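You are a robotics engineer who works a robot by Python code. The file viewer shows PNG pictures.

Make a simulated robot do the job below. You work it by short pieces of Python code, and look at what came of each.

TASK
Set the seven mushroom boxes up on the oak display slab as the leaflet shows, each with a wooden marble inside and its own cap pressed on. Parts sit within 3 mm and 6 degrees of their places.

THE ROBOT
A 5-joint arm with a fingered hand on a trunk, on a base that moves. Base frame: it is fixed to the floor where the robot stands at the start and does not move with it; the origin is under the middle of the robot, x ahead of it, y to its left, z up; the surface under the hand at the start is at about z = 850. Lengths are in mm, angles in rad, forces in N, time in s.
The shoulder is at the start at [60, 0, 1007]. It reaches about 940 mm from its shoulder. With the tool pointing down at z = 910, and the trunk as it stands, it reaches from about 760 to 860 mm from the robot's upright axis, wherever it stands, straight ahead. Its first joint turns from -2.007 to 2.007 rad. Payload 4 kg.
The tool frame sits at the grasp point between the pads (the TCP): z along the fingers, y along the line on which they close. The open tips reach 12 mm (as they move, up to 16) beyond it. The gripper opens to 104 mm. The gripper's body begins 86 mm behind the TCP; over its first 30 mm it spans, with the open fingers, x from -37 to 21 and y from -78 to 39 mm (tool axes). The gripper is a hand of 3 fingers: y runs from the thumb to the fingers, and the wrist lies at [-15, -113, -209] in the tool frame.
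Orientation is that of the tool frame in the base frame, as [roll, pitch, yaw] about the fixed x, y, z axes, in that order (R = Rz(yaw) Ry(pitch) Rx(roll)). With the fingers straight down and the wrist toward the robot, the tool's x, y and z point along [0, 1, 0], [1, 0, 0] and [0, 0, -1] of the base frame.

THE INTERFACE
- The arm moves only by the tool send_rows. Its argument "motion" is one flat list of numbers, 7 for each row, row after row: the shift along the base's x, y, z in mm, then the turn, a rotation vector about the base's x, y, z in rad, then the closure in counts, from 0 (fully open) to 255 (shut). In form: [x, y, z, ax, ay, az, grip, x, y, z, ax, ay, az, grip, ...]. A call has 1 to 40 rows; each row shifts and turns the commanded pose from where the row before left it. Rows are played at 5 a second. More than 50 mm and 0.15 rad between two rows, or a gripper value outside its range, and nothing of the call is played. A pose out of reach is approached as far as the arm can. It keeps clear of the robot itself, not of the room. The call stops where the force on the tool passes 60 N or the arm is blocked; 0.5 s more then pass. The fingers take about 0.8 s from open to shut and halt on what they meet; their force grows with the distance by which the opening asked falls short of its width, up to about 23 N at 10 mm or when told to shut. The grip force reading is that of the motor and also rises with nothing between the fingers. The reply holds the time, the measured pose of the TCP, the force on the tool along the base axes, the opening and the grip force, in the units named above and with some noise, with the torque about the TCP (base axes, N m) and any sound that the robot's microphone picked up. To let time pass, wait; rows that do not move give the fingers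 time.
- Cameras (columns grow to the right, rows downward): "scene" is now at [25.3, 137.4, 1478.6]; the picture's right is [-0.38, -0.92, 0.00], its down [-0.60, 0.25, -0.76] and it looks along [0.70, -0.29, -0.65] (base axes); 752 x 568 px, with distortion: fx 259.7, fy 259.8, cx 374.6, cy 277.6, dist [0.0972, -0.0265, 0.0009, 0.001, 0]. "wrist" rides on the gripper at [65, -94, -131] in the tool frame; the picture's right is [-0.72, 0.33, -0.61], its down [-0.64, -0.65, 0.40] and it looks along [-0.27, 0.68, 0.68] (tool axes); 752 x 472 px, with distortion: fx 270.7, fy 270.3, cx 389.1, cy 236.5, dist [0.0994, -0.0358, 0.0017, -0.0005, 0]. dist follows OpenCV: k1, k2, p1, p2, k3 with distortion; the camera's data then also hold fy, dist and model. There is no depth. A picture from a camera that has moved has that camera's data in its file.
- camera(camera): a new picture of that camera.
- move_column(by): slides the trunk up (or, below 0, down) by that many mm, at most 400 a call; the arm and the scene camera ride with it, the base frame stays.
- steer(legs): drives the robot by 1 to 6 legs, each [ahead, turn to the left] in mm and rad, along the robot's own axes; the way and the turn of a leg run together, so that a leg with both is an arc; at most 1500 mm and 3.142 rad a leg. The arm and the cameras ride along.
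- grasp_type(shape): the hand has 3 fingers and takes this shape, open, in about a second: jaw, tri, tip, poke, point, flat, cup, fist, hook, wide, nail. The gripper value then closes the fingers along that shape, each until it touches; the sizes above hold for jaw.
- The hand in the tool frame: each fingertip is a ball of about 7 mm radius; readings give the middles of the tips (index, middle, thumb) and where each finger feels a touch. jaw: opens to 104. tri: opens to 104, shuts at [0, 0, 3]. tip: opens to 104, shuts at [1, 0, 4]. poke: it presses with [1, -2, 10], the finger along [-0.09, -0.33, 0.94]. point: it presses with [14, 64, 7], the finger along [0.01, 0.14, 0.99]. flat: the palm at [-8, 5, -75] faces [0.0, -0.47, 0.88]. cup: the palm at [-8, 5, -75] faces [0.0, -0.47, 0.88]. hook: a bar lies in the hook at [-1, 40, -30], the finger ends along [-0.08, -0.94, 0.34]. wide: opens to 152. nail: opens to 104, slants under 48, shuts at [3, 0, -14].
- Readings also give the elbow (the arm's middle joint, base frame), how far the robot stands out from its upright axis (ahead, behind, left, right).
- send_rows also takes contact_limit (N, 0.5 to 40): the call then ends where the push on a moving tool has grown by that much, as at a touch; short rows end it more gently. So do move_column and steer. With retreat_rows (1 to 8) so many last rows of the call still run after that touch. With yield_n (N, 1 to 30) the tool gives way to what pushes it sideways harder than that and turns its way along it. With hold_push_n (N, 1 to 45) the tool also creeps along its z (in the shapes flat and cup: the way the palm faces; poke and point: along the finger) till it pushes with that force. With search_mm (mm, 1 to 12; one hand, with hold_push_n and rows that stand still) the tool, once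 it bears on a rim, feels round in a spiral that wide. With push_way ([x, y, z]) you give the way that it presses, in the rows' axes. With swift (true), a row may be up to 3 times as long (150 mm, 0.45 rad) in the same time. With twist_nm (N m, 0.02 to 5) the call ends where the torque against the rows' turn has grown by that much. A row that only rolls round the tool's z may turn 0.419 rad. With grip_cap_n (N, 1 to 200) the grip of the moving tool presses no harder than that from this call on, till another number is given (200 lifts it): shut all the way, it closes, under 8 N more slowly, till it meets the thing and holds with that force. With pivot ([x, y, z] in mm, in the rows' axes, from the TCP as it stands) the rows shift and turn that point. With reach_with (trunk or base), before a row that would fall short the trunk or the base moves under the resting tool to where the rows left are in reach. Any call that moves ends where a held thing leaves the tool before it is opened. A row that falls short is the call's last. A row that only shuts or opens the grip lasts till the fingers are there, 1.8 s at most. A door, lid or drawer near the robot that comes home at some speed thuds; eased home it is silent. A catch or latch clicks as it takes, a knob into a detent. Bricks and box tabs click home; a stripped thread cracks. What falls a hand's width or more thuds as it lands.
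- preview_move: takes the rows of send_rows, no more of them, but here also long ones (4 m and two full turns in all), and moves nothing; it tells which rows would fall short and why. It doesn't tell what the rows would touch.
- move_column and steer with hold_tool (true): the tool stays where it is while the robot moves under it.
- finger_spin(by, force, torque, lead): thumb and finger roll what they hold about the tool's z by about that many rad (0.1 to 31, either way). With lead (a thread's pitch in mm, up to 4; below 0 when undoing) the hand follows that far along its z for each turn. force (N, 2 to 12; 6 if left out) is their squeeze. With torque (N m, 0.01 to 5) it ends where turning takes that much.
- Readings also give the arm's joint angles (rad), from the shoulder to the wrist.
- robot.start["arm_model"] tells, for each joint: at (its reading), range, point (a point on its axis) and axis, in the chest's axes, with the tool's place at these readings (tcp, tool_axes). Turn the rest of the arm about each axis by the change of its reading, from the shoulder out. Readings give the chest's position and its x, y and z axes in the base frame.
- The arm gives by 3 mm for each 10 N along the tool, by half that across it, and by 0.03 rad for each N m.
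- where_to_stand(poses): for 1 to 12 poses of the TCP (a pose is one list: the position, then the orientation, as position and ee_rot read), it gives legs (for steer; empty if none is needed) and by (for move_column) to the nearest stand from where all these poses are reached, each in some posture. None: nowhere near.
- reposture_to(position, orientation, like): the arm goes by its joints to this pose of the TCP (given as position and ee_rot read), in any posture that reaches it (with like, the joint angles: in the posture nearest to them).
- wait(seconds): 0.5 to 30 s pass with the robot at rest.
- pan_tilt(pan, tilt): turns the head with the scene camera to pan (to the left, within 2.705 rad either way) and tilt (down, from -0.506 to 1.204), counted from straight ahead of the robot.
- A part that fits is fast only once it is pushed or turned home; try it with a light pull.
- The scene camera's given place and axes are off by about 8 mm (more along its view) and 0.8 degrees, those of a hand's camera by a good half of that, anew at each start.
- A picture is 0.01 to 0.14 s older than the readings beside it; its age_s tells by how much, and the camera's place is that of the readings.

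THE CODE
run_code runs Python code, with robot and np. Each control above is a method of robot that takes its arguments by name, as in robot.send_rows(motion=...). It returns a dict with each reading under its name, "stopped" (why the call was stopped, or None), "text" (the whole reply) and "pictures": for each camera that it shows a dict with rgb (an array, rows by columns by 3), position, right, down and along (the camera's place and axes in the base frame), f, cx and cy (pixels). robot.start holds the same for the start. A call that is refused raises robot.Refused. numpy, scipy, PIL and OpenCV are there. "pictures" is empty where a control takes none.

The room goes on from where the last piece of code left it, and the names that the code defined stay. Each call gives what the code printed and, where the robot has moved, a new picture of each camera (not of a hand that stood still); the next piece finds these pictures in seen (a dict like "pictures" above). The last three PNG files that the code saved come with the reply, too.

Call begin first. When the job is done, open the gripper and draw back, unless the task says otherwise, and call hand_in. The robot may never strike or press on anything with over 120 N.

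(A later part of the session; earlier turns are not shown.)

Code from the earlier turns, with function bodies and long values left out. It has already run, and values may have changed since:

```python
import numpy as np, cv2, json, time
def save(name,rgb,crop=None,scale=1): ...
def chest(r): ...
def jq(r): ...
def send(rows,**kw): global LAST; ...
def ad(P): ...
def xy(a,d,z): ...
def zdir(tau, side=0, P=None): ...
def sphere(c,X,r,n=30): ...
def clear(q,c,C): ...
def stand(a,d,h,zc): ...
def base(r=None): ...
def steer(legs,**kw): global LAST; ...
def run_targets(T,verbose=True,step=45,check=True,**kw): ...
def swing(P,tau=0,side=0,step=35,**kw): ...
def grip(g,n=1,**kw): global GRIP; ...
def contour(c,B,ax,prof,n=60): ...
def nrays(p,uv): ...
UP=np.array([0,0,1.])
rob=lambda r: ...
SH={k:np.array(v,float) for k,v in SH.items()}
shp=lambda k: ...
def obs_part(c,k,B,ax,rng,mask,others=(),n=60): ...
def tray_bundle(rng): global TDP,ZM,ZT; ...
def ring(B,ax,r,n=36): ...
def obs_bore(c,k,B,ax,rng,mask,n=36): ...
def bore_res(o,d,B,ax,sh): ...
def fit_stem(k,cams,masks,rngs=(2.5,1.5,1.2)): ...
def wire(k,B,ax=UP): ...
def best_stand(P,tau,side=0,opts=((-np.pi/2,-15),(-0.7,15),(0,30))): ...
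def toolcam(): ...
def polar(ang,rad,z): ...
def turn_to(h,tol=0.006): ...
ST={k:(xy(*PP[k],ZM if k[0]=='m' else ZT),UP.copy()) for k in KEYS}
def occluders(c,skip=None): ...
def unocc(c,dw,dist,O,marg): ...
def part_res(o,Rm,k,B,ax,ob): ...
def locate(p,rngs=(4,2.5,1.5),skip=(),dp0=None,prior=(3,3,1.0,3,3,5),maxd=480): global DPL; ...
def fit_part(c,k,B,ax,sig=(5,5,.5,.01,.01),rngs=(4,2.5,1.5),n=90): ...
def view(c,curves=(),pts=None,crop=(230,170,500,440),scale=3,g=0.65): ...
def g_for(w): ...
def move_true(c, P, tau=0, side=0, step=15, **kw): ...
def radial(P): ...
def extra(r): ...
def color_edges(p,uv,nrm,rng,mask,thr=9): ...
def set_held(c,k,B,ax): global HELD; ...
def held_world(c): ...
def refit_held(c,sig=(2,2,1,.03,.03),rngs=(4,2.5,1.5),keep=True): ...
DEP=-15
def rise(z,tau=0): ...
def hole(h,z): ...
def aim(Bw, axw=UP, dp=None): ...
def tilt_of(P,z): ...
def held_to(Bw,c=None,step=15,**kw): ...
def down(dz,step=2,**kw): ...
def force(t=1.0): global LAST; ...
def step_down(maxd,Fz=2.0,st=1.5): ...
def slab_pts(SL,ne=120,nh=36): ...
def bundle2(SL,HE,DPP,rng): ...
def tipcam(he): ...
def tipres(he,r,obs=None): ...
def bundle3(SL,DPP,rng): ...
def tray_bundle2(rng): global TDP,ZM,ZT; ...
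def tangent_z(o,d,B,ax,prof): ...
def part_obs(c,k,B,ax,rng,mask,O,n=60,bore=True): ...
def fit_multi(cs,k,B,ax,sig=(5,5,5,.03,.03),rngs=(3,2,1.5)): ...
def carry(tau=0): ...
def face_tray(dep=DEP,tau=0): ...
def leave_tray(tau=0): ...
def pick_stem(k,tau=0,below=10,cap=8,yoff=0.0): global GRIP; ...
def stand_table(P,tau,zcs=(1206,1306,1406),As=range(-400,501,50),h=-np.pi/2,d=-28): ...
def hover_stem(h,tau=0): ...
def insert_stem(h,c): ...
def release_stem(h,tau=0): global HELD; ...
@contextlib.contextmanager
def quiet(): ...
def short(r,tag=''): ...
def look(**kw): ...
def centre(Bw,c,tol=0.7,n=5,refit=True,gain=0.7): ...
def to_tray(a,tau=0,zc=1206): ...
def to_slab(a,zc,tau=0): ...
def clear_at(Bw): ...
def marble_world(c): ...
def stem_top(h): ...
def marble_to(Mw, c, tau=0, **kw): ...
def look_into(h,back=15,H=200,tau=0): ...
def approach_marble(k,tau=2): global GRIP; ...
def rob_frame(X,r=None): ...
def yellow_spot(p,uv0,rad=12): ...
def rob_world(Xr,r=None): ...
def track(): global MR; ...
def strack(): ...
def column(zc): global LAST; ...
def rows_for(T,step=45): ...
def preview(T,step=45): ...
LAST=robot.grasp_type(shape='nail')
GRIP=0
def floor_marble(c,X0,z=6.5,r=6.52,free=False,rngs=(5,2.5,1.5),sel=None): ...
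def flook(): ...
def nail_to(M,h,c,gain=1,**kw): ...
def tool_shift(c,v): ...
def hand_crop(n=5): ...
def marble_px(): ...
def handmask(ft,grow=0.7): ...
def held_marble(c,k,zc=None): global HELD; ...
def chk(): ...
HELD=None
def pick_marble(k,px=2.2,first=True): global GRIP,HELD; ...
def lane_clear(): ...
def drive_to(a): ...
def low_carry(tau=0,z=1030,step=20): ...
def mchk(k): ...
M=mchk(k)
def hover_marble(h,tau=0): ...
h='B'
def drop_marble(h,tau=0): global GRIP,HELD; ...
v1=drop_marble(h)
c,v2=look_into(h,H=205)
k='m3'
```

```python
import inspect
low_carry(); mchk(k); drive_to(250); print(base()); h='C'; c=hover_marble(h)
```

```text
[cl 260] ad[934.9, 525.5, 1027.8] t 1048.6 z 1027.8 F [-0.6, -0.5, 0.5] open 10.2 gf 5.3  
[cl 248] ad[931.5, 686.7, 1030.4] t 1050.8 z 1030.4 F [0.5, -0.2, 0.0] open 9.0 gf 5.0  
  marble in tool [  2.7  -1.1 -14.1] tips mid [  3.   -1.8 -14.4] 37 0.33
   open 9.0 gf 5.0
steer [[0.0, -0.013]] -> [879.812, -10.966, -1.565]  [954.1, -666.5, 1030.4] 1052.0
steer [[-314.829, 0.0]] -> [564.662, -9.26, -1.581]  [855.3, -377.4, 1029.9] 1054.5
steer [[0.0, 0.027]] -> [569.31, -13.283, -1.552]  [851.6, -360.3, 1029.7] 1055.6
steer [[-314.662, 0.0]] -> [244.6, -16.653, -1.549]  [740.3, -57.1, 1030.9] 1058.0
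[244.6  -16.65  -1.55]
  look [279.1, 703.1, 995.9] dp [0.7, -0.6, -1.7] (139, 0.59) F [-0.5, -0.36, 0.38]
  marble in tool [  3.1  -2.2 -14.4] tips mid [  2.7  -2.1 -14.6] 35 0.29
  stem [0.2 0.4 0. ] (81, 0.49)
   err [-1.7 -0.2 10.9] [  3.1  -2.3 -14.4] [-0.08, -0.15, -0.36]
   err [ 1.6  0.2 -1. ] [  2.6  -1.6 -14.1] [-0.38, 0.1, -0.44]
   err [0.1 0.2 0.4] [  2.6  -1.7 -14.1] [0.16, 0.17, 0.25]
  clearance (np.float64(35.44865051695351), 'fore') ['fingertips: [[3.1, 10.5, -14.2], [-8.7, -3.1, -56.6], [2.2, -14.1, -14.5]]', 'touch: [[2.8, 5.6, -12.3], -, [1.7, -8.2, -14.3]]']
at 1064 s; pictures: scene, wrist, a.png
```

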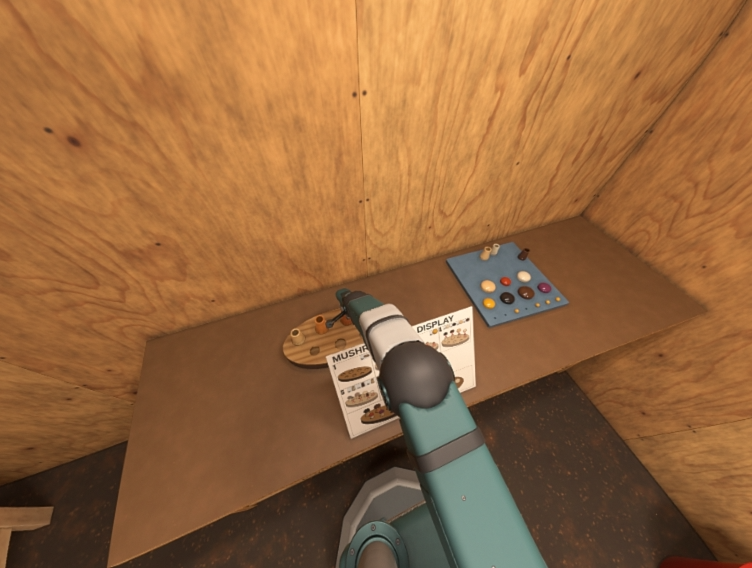

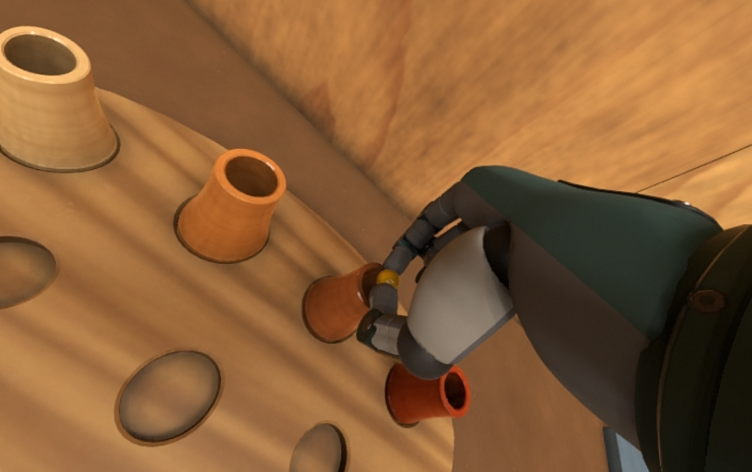

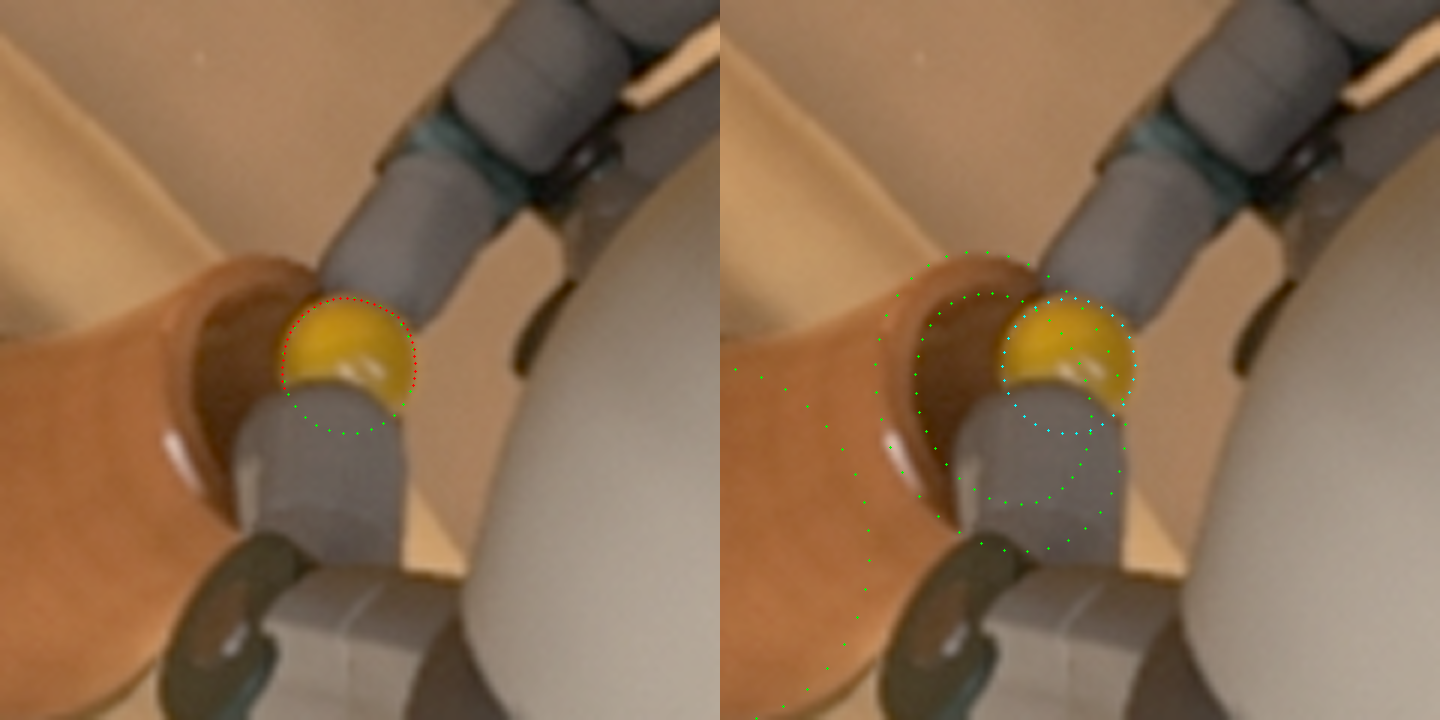

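```python
v=drop_marble(h); c,v2=look_into(h,H=205); save('a.png',np.hstack([v,v2]) if v.shape[0]==v2.shape[0] else v2)
```

```text
232 9.9 0.2 ['touch: [[3.6, 5.5, -12.6], -, [1.8, -8.3, -13.1]]'] 
220 15.6 0.1 [] 
208 19.5 0.0 [] 
198 23.1 0.0 [] 
  look [276.5, 702.7, 947.0] dp [-0.5, 0.7, -1.6] (122, 0.64) F [-0.23, 0.55, -0.28]
  look [341.6, 771.8, 1021.0] dp [0.3, -0.6, -0.3] (57, 0.3) F [-0.06, 0.54, 0.09]
at 1070 s; pictures: scene, wrist, a.png
```

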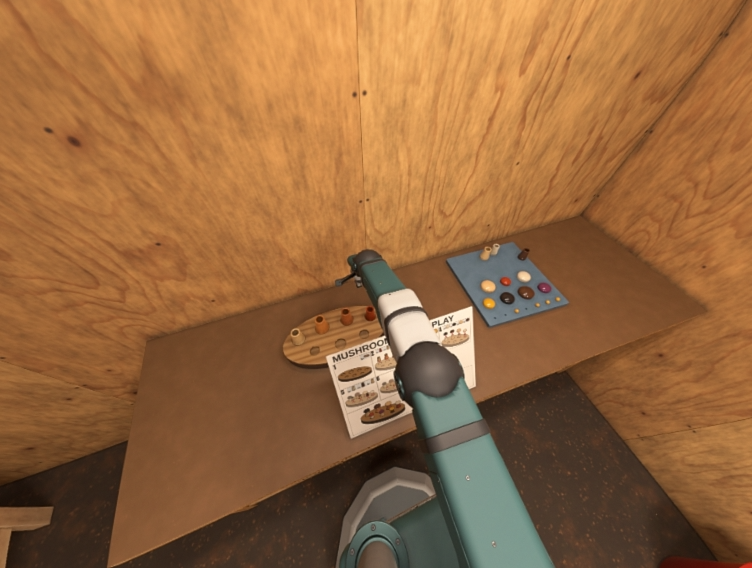

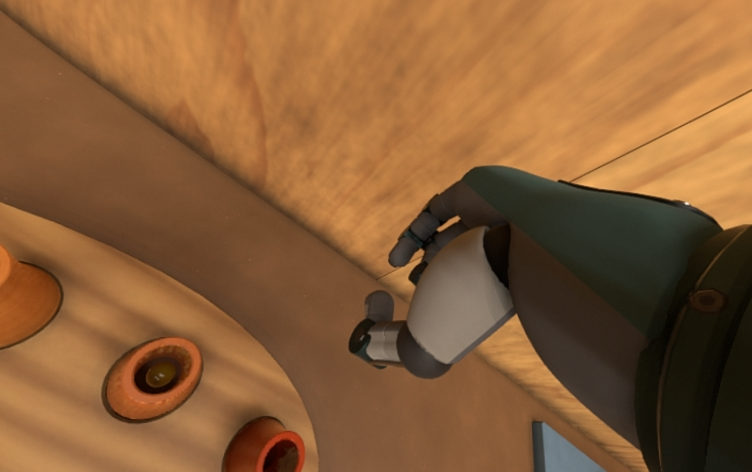

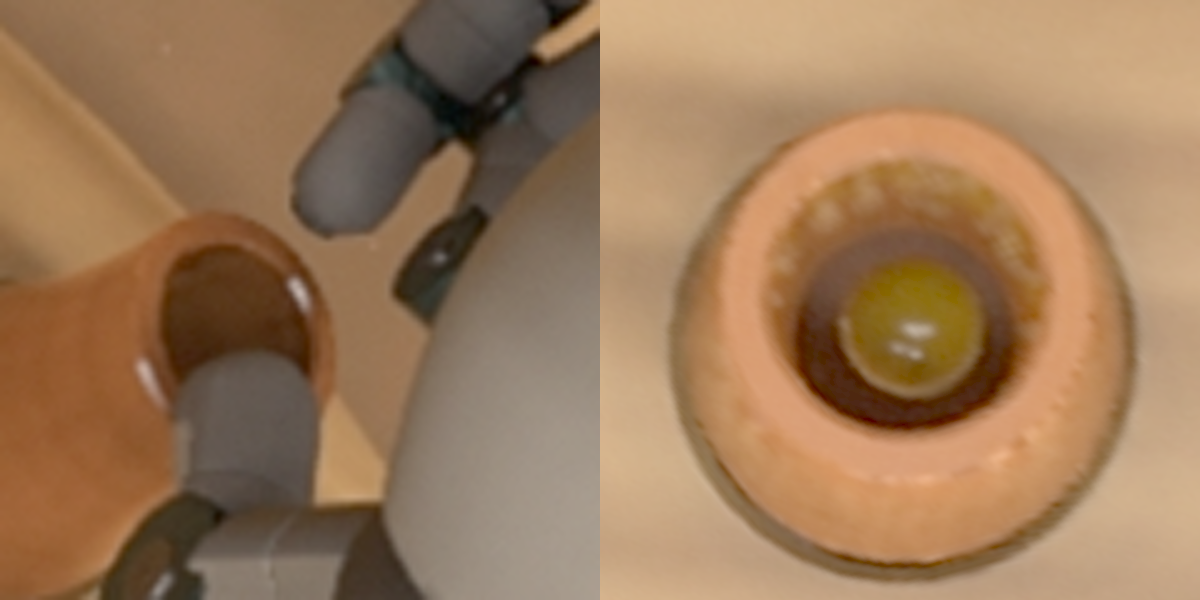

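```python
ST.pop('m3',None) if False else None
print(list(ST.keys()))
low_carry(); k='m5'; drive_to(1020-60); print(base()); c=pick_marble(k,px=2.5)
```

```text
['sF', 'sE', 'sG', 'cC', 'cE', 'cD', 'cG', 'cA', 'cB', 'cF', 'm2', 'm4', 'm5', 'm6', 'sA', 'sB', 'sC', 'sD']
[cl 75] ad[298.4, 685.3, 1028.0] t 1071.9 z 1028.0 F [0.5, 0.7, -0.6] open 23.2 gf 0.0  
steer [[0.0, -0.017]] -> [249.614, -18.37, -1.566]  [748.4, -71.3, 1028.7] 1072.7
steer [[357.636, 0.0]] -> [604.529, -14.458, -1.565]  [864.2, -400.9, 1028.6] 1075.1
steer [[355.471, 0.0]] -> [961.74, -15.877, -1.567]  [982.9, -742.0, 1027.5] 1077.5
[961.74 -15.88  -1.57]
  before [ 2.1 -0.2 -9.7] 2
  look [1021.9, 521.0, 861.1] dp [-0.4, 0.4, -0.6] (266, 0.39) F [0.74, -0.57, 2.46]
  pressed [  1.5  -0.2 -13.5] ['fingertips: [[2.5, 18.1, -14.0], [-9.3, -3.4, -47.0], [3.4, -18.9, -14.7]]', 'touch: [[5.7, 13.3, -6.8], -, -]']
 t 1087.3 z 861.5 F [0.31, 0.37, 2.43] open 11.1 gf 4.7  
  look [1022.1, 520.2, 871.3] dp [-0.4, 0.7, 0.7] (256, 0.36) F [-0.11, -0.13, -0.4]
11.0 3.3 ['fingertips: [[3.5, 11.8, -13.9], [-8.5, -3.1, -55.0], [3.8, -14.1, -16.3]]', 'touch: [[3.5, 6.2, -14.4], -, [3.3, -7.7, -15.2]]']
  marble in tool [  1.8  -0.4 -14.8] tips mid [  3.6  -1.1 -15.1] 36 0.2
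at 1089 s; pictures: scene, wrist, b.png
```

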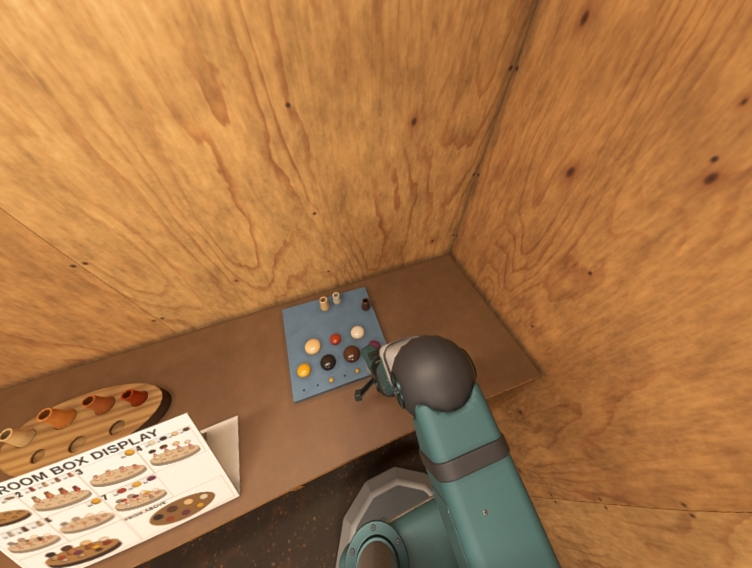

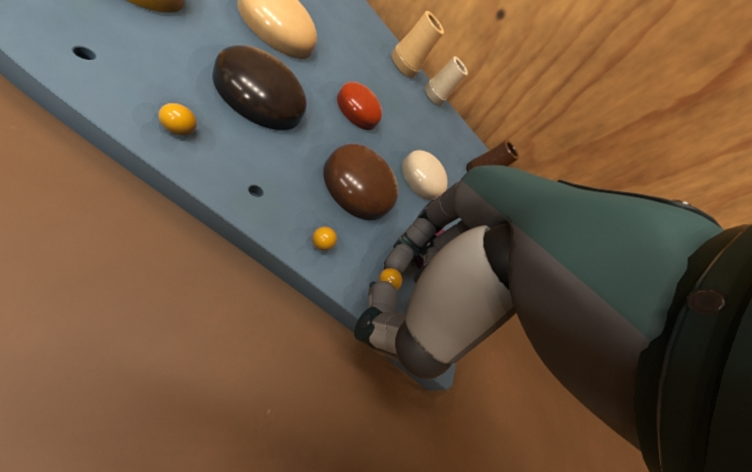

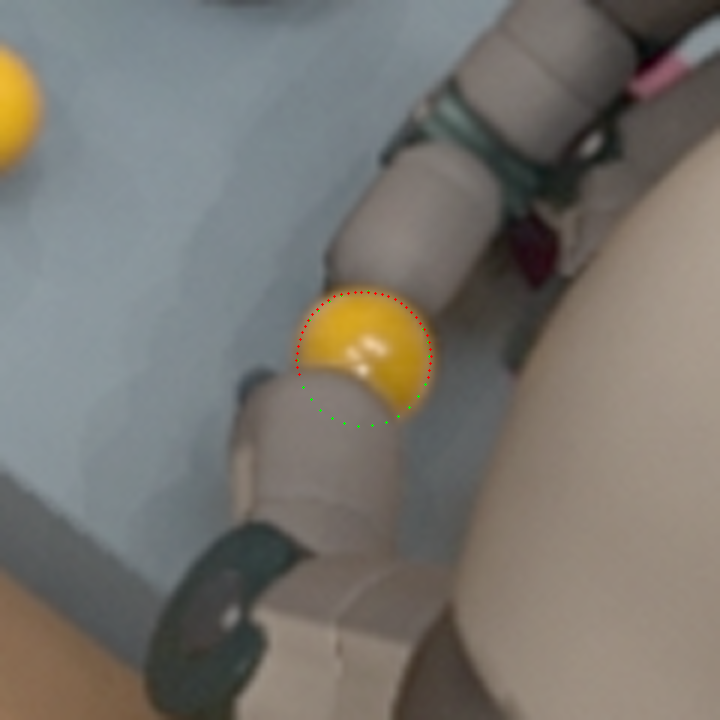

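```python
for i in range(4):
    LAST=robot.wait(seconds=2); c=look(skip=(k,)); M=held_marble(c,k); print(LAST['opening'],LAST['grip_force'],extra(LAST))
```

```text
look [1022.2, 520.2, 871.2] dp [-0.5, 0.6, 0.7] (256, 0.38) F [-0.3, 0.14, -0.08]
  marble in tool [  1.6  -0.2 -14.2] tips mid [  3.   -0.9 -14.5] 36 0.19
10.6 3.1 ['fingertips: [[3.5, 11.8, -13.9], [-8.0, -3.0, -53.5], [2.6, -13.7, -15.1]]', 'touch: [[3.0, 5.6, -13.5], -, [2.4, -8.3, -13.6]]']
  look [1022.2, 520.2, 871.2] dp [-0.5, 0.6, 0.7] (255, 0.38) F [0.07, -0.3, 0.2]
  marble in tool [  1.1   0.  -14.2] tips mid [  3.   -0.9 -14.5] 36 0.19
10.9 3.3 ['fingertips: [[3.5, 11.8, -13.9], [-8.5, -4.6, -53.4], [2.6, -13.7, -15.1]]', 'touch: [[2.4, 6.8, -14.3], -, [1.6, -7.8, -15.3]]']
  look [1022.1, 520.2, 871.1] dp [-0.4, 0.7, 0.6] (254, 0.37) F [0.13, 0.2, -0.15]
  marble in tool [  1.2  -0.  -14.2] tips mid [  3.   -0.9 -14.5] 36 0.22
10.9 2.9 ['fingertips: [[3.5, 11.8, -13.9], [-8.5, -4.6, -53.4], [2.6, -13.7, -15.1]]', 'touch: [[2.2, 6.3, -13.5], -, [1.8, -6.6, -15.1]]']
  look [1022.1, 520.2, 871.2] dp [-0.5, 0.6, 0.7] (253, 0.37) F [0.17, 0.16, 0.05]
  marble in tool [  1.1  -0.  -14.2] tips mid [  3.   -0.9 -14.5] 36 0.18
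10.9 3.4 ['fingertips: [[3.5, 11.8, -13.9], [-8.5, -4.6, -53.4], [2.6, -13.7, -15.1]]', 'touch: [[1.2, 5.9, -14.6], -, [1.9, -6.5, -15.4]]']
at 1099 s; pictures: scene, wrist
```

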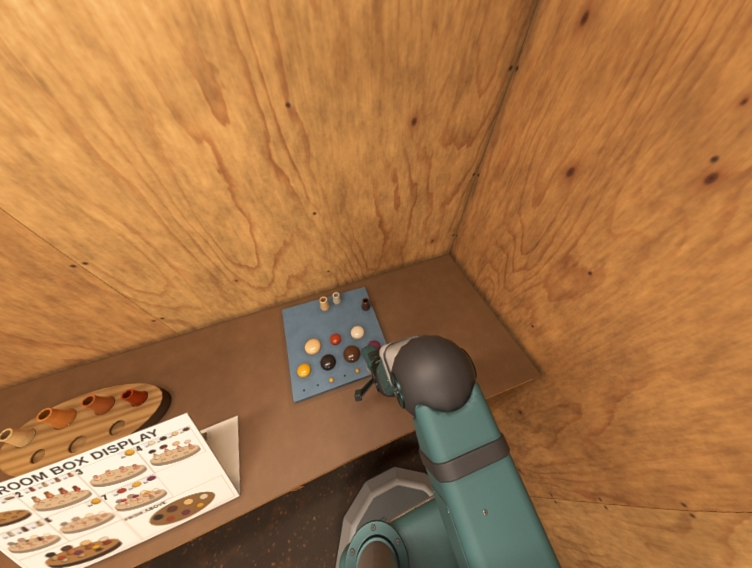

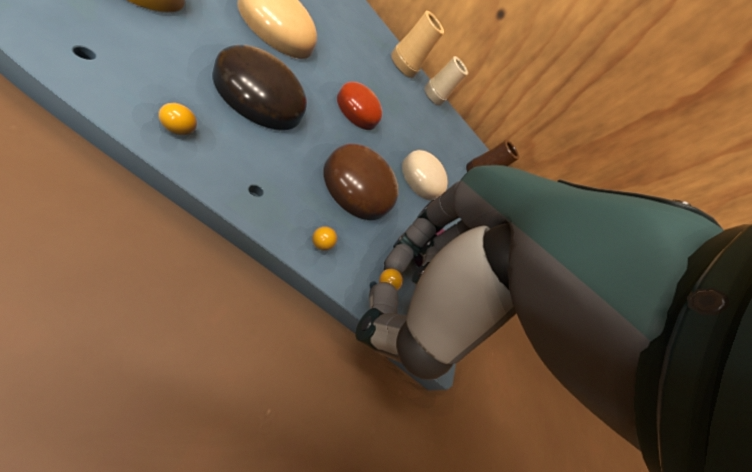

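```python
M0=ST[k][0]+UP*6.52
for i in range(2):
    with quiet(): marble_to(M0+UP*(4 if i==0 else 2.0),c,0,step=4); c=look(skip=(k,)); held_marble(c,k)
    print(ad(marble_world(c)-M0).round(1),LAST['mean force'])
r=send([[0,0,0,0,0,0,GRIP]]*4,hold_push_n=2); c=look(skip=(k,)); held_marble(c,k); print(ad(marble_world(c)-M0).round(1))
for g in (235,222,210,g_for(22)): grip(g,2)
HELD=None
send([[0,0,3.5,0,0,0,GRIP]]); c=look(); print((c['R'].T@(M0-c['P'])).round(1))
save('a.png',view(c,[sphere(c,M0,6.5)],None,(330,220,450,340),6))
```

```text
Traceback (most recent call last):
  File "code96", line 1, in <module>
    M0=ST[k][0]+UP*6.52
       ~~^^^
KeyError: 'm5'
at 1099 s; pictures: none, as the robot has not moved
```

```python
print(ad(ST['m4'][0]),ad(ST['m6'][0]))
B5=xy(1020.3,520.8,ad(ST['m4'][0])[2]); M0=B5+UP*6.52
for i in range(2):
    with quiet(): marble_to(M0+UP*(4 if i==0 else 2.0),c,0,step=4); c=look(skip=(k,)); held_marble(c,k)
    print(ad(marble_world(c)-M0).round(1),LAST['mean force'])
r=send([[0,0,0,0,0,0,GRIP]]*4,hold_push_n=2); c=look(skip=(k,)); held_marble(c,k); print(ad(marble_world(c)-M0).round(1))
for g in (235,222,210,g_for(22)): grip(g,2)
HELD=None; ST[k]=(B5,ST['m4'][1].copy())
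send([[0,0,3.5,0,0,0,GRIP]]); c=look(); print((c['R'].T@(M0-c['P'])).round(1))
save('a.png',view(c,[sphere(c,M0,6.5)],None,(330,220,450,340),6))
```

```text
[976.42 522.86 868.1 ] [1064.22  518.83  868.1 ]
[ 0.6 -0.3  4.2] [-0.25, -0.2, -0.02]
[0.9 0.9 2.2] [-0.28, -0.37, 0.06]
  look [1021.8, 522.4, 860.9] dp [-0.3, 1.0, -0.1] (246, 0.39) F [0.09, -0.09, 3.19]
  marble in tool [  1.2  -0.5 -14.2] tips mid [  3.5  -1.4 -14.5] 36 0.18
[0.3 1.  0.5]
  look [1022.4, 521.0, 863.1] dp [-0.6, 1.0, 0.5] (272, 0.38) F [0.0, -0.3, 0.05]
[  2.1  -0.2 -11.5]
at 1108 s; pictures: scene, wrist, a.png
```

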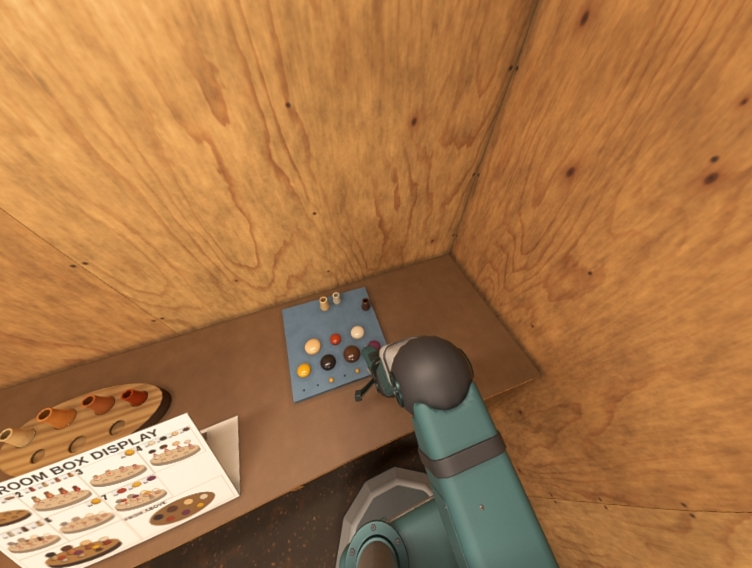

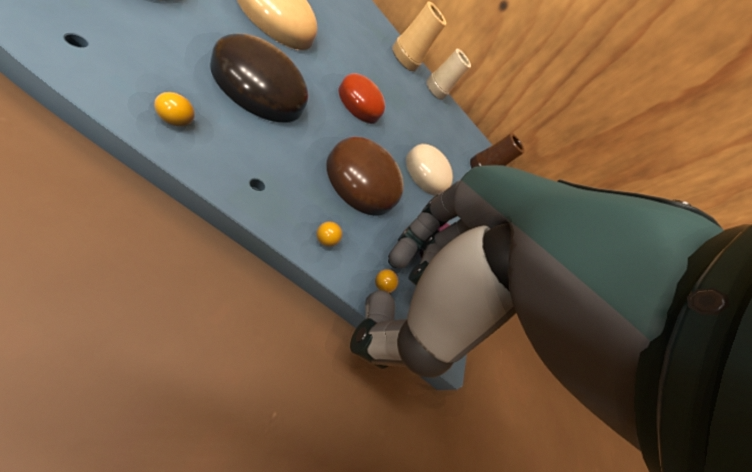

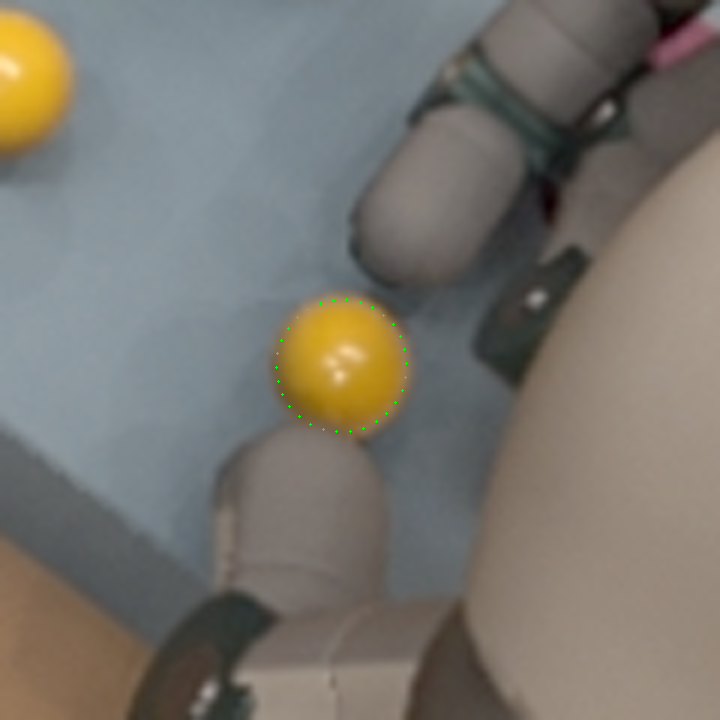

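```python
c=pick_marble(k,px=3.0,first=False)
for i in range(2):
    LAST=robot.wait(seconds=2); c=look(skip=(k,)); M=held_marble(c,k); print(LAST['opening'],LAST['grip_force'],extra(LAST))
```

```text
before [ 3.2 -0.4 -9.9] 2
  look [1023.2, 521.5, 861.2] dp [-0.6, 0.7, 1.8] (268, 0.44) F [0.72, -0.77, 2.03]
  pressed [  2.9  -0.7 -13.4] ['fingertips: [[1.9, 17.9, -14.1], [-8.2, -4.2, -48.0], [2.4, -19.2, -15.0]]', 'touch: [[6.2, 13.8, -6.9], -, -]']
 t 1113.5 z 860.5 F [0.18, -0.5, 2.69] open 10.5 gf 5.2  
  look [1023.2, 520.6, 871.2] dp [-0.7, 0.8, 1.5] (252, 0.39) F [-0.02, -0.42, 0.11]
10.1 5.1 ['fingertips: [[3.0, 11.1, -14.6], [-8.4, -4.4, -56.7], [2.8, -13.8, -15.7]]', 'touch: [[3.6, 6.3, -14.1], -, [2.9, -8.5, -14.5]]']
  marble in tool [  3.5  -1.3 -14.9] tips mid [  2.9  -1.4 -15.2] 37 0.17
  look [1023.2, 520.6, 871.2] dp [-0.8, 0.8, 1.5] (254, 0.4) F [0.01, -0.03, -0.3]
  marble in tool [  3.5  -1.3 -14.9] tips mid [  2.9  -1.4 -15.2] 37 0.17
10.1 5.8 ['fingertips: [[3.0, 11.1, -14.6], [-8.4, -4.4, -56.7], [2.8, -13.8, -15.7]]', 'touch: [[3.0, 6.4, -13.7], -, [2.8, -8.8, -14.1]]']
  look [1023.2, 520.6, 871.2] dp [-0.7, 0.8, 1.5] (251, 0.39) F [-0.03, 0.01, 0.16]
  marble in tool [  2.9  -0.4 -13.9] tips mid [  3.3  -0.9 -14.2] 37 0.18
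9.5 4.7 ['fingertips: [[4.6, 11.3, -12.5], [-9.1, -2.4, -57.4], [2.0, -13.1, -15.9]]', 'touch: [[2.6, 6.6, -12.1], -, [1.9, -7.6, -15.1]]']
at 1120 s; pictures: scene, wrist, b.png
```

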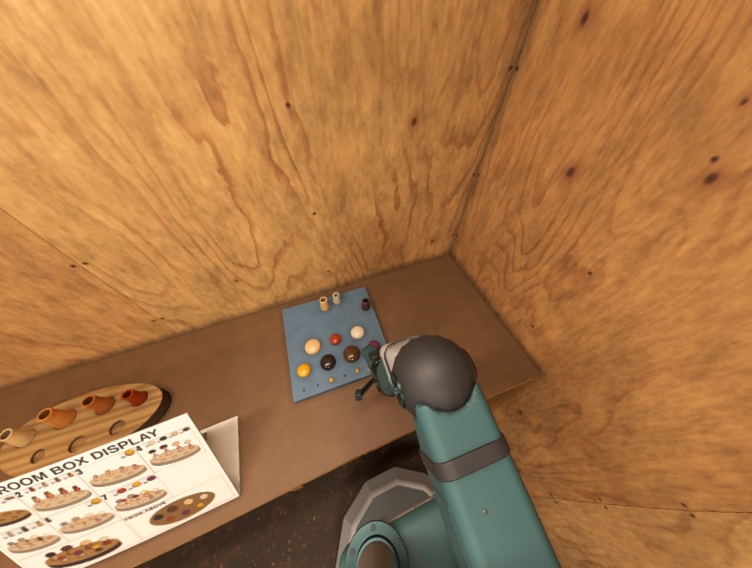

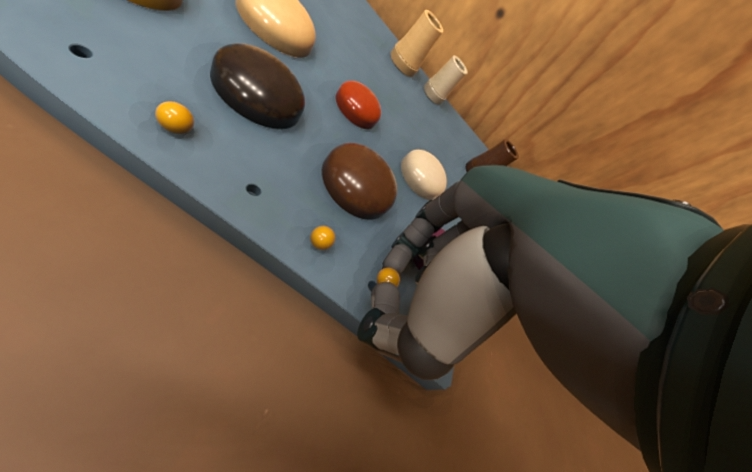

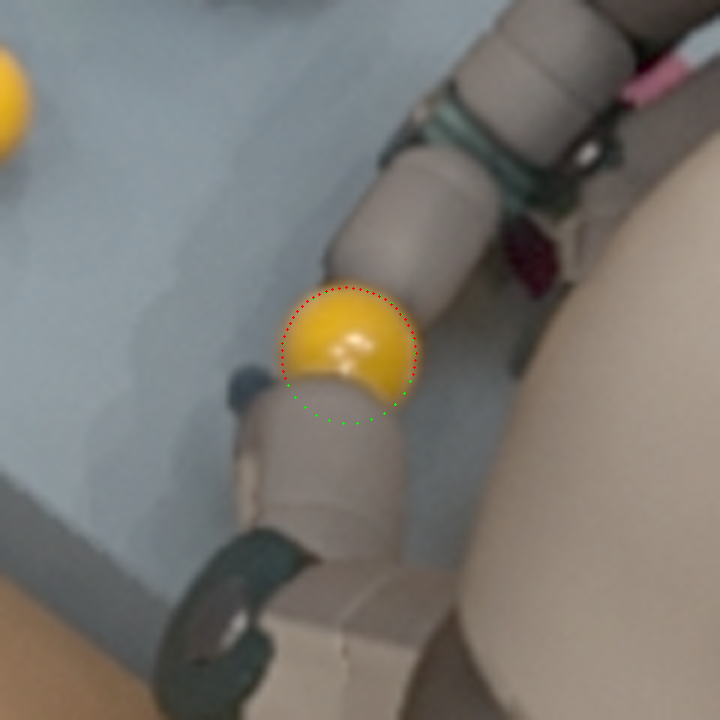

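```python
T=stem_top('D')
for tau in (0,3,6):
    print(tau); stand_table(T+UP*(-4),tau,zcs=(1306,),As=range(200,501,50),d=-15)
low_carry(); mchk(k); drive_to(330); print(base())
```

```text
0
1306   16   16   17   17   18   19   20
3
1306   26   26   27   28   28   29   28
6
1306   35   36   37   37   37   36   34
[cl 344] ad[1023.8, 523.1, 1030.5] t 1122.3 z 1030.5 F [0.0, -0.1, -0.2] open 9.0 gf 4.9  
[cl 334] ad[1019.6, 687.0, 1032.1] t 1124.5 z 1032.1 F [-0.3, 0.0, -0.5] open 9.0 gf 4.4  
  marble in tool [  3.2  -1.4 -13.9] tips mid [  2.   -1.6 -14.2] 37 0.2
   open 9.0 gf 5.1
steer [[-315.807, 0.0]] -> [634.308, -15.778, -1.56]  [871.2, -434.0, 1031.8] 1127.3
steer [[0.0, -0.013]] -> [633.897, -15.743, -1.577]  [873.4, -440.6, 1031.9] 1128.0
steer [[-304.308, 0.0]] -> [340.511, -17.157, -1.574]  [776.9, -156.7, 1031.2] 1130.4
[340.51 -17.16  -1.57]
at 1130 s; pictures: scene, wrist
```

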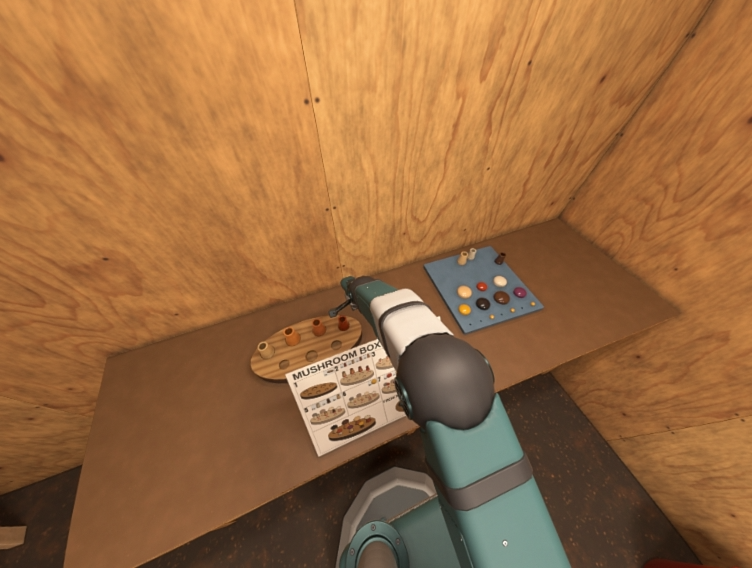

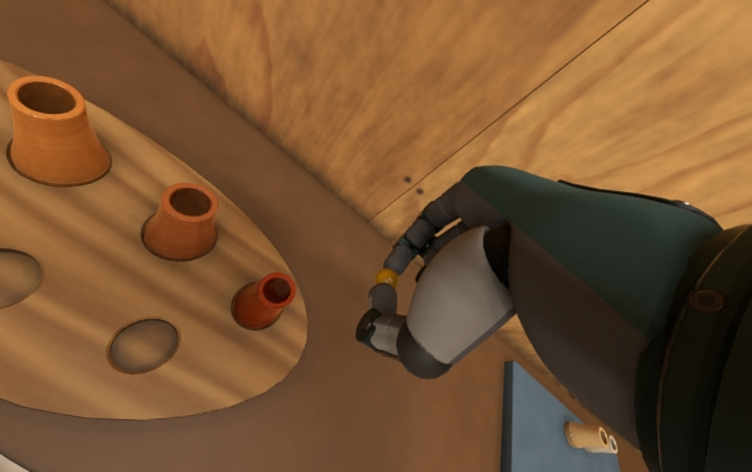

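```python
h='D'; c=hover_marble(h,3)
```

```text
look [362.6, 685.5, 987.2] dp [0.5, -0.6, 0.1] (165, 0.57) F [-0.2, -0.02, 0.08]
  marble in tool [  3.5  -1.6 -13.9] tips mid [  3.1  -2.1 -14.2] 37 0.31
  stem [-0.2  0.1  0. ] (77, 0.65)
   err [ 0.7 -1.  12.8] [  3.7  -1.8 -13.9] [0.22, -0.17, -0.07]
   err [-0.4  0.7 -1.4] [  3.8  -1.6 -13.7] [0.13, 0.14, 0.21]
   err [ 0.3 -0.1 -0.4] [  3.8  -1.7 -14.2] [-0.12, 0.19, -0.03]
  clearance (np.float64(28.045782959033083), 'fore') ['fingertips: [[3.0, 10.3, -14.3], [-9.1, -2.4, -57.4], [3.1, -12.9, -14.6]]', 'touch: [[3.1, 5.6, -12.9], -, [3.1, -8.2, -14.5]]']
at 1136 s; pictures: scene, wrist, a.png
```

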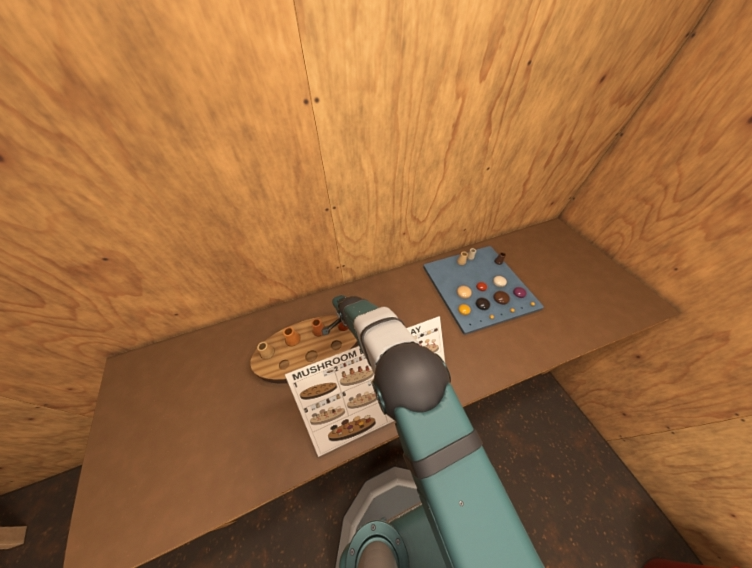

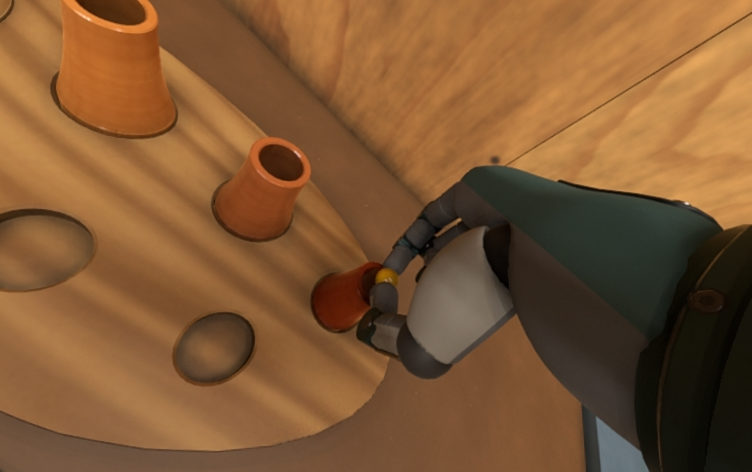

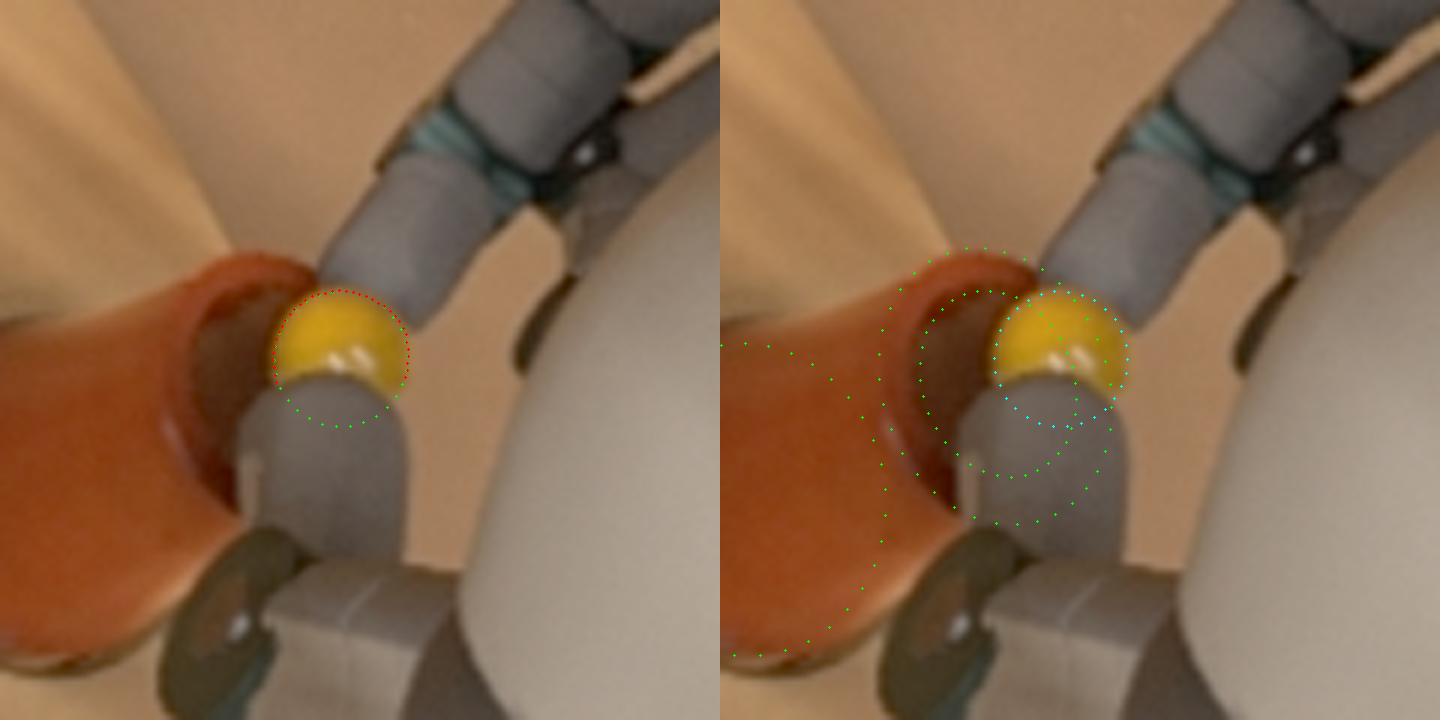

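```python
v=drop_marble(h,3); c,v2=look_into(h,H=205); save('a.png',np.hstack([v,v2]) if v.shape[0]==v2.shape[0] else v2)
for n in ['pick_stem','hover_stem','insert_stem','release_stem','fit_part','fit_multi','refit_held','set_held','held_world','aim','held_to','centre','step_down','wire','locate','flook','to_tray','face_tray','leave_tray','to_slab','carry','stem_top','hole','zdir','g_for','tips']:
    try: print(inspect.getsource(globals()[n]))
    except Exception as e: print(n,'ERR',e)
print(SH)
```

```text
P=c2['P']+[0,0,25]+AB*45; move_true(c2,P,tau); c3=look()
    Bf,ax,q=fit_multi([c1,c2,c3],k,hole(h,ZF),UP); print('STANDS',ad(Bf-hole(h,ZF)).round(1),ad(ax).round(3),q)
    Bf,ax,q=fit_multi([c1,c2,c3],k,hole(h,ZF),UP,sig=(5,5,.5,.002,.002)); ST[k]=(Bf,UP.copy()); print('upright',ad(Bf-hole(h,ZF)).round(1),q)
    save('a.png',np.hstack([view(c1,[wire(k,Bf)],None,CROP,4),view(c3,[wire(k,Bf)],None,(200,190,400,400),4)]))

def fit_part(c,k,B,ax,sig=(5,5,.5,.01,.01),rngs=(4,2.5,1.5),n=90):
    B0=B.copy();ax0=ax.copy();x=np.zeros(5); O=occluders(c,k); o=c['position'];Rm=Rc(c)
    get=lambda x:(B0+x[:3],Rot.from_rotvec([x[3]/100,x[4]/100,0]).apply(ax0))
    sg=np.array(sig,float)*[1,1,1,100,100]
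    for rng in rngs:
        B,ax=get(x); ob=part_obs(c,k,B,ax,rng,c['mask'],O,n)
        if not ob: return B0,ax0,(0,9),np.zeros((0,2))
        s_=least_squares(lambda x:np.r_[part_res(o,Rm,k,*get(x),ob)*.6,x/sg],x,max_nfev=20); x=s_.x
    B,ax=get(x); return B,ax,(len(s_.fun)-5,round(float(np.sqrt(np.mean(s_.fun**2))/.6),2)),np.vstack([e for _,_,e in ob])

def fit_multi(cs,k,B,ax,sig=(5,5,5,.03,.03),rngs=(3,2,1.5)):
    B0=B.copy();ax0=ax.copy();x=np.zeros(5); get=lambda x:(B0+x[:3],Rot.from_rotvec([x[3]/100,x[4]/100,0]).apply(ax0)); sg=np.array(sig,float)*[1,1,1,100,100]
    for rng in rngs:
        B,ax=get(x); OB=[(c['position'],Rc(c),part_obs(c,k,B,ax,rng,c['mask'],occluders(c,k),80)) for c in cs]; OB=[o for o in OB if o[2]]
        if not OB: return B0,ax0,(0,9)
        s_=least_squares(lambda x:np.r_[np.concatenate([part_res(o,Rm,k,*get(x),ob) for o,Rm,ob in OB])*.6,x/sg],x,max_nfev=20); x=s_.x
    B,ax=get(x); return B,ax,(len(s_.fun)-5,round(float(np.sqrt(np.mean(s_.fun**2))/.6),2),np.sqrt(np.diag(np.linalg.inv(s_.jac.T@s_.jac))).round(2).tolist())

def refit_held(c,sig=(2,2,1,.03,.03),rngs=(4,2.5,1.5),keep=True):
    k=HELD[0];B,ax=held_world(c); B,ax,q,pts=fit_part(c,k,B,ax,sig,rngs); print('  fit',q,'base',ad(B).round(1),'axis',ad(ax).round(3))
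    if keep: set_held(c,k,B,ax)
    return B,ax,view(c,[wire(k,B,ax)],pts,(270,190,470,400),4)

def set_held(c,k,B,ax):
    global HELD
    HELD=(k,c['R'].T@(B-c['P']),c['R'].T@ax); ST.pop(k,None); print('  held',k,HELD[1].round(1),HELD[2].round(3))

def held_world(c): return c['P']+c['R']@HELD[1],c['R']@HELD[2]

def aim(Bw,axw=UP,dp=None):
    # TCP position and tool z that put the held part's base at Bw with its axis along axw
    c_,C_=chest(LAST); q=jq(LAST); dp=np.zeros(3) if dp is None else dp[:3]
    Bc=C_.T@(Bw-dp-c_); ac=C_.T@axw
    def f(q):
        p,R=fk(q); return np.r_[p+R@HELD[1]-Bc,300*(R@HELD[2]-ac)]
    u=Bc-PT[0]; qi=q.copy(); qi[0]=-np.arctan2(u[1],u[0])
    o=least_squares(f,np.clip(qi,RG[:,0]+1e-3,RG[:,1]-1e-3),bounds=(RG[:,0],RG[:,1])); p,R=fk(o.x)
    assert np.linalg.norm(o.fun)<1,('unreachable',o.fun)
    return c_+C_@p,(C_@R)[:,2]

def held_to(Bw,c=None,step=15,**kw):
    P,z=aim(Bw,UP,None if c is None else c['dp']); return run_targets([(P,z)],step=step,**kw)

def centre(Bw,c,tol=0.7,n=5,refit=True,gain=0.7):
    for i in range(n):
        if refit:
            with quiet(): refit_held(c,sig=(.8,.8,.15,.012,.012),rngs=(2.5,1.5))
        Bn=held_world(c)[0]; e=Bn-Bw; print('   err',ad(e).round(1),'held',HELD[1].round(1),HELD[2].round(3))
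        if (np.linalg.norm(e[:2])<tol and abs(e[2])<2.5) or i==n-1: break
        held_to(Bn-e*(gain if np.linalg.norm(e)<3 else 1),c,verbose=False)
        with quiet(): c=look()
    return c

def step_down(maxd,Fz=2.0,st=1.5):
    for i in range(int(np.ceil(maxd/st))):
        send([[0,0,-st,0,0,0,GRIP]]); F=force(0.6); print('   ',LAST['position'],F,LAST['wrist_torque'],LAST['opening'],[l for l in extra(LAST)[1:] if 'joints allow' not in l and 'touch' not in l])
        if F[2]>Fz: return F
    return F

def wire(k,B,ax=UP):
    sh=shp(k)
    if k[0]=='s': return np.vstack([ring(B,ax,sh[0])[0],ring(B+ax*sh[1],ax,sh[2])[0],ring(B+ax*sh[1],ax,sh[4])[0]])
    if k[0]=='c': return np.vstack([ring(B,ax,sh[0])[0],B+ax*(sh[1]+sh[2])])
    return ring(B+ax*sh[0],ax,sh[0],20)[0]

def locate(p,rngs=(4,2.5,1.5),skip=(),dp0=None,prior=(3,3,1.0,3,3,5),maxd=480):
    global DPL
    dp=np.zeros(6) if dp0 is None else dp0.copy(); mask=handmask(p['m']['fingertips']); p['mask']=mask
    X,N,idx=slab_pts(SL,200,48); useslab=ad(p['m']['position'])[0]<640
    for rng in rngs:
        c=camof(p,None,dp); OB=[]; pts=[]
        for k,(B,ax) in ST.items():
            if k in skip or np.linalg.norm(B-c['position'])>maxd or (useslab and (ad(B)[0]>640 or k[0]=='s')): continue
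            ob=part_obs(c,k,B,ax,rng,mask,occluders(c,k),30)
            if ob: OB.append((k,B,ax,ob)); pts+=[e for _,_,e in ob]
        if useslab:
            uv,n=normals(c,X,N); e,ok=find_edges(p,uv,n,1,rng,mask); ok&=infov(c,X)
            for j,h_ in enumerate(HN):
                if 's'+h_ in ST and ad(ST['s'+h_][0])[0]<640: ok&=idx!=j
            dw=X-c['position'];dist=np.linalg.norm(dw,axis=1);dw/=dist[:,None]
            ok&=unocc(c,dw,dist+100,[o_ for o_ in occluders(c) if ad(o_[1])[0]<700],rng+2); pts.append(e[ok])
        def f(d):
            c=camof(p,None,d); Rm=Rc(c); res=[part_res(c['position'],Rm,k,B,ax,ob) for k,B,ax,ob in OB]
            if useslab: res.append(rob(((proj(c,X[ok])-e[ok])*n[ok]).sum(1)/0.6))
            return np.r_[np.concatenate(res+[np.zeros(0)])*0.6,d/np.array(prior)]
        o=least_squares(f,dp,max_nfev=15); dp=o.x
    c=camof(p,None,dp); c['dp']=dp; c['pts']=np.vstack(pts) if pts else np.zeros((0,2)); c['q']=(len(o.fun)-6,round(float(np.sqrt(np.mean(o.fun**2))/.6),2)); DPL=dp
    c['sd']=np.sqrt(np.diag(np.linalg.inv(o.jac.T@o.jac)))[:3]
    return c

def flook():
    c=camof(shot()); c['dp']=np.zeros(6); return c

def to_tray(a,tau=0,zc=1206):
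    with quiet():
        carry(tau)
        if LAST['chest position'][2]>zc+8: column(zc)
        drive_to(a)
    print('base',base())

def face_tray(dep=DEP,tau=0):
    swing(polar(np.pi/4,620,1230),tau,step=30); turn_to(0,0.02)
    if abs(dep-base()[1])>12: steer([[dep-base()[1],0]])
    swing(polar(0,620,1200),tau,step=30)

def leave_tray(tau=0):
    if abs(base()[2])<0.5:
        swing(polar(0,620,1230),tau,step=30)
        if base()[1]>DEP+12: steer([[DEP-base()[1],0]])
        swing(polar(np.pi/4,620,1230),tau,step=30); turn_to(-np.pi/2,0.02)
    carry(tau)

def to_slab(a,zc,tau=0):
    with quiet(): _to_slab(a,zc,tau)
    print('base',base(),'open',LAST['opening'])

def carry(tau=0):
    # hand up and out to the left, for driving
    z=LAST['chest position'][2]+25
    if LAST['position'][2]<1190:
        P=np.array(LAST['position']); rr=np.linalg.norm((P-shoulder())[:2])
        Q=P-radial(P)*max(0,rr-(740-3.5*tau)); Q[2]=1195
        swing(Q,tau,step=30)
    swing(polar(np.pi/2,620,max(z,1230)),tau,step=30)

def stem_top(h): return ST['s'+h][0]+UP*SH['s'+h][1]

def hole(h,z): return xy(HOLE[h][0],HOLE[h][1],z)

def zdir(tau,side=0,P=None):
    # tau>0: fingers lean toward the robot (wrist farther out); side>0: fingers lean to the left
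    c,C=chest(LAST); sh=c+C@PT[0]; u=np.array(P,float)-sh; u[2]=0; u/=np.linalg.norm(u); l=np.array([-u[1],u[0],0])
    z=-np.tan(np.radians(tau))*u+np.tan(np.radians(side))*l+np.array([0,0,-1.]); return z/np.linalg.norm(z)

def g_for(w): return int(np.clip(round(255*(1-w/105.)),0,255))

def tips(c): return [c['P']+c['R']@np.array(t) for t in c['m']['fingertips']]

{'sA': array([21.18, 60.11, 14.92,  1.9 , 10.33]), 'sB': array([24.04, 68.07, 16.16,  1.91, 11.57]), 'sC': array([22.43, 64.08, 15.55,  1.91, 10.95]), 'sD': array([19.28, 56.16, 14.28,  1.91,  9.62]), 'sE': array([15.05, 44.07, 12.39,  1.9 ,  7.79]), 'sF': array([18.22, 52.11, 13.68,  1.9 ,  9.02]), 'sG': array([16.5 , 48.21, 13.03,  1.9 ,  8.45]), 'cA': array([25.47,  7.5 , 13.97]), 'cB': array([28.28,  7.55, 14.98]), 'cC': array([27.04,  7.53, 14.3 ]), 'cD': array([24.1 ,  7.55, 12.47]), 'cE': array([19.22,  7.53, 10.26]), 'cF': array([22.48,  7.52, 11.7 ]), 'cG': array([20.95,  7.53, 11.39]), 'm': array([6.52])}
at 1143 s; pictures: scene, wrist, a.png
```

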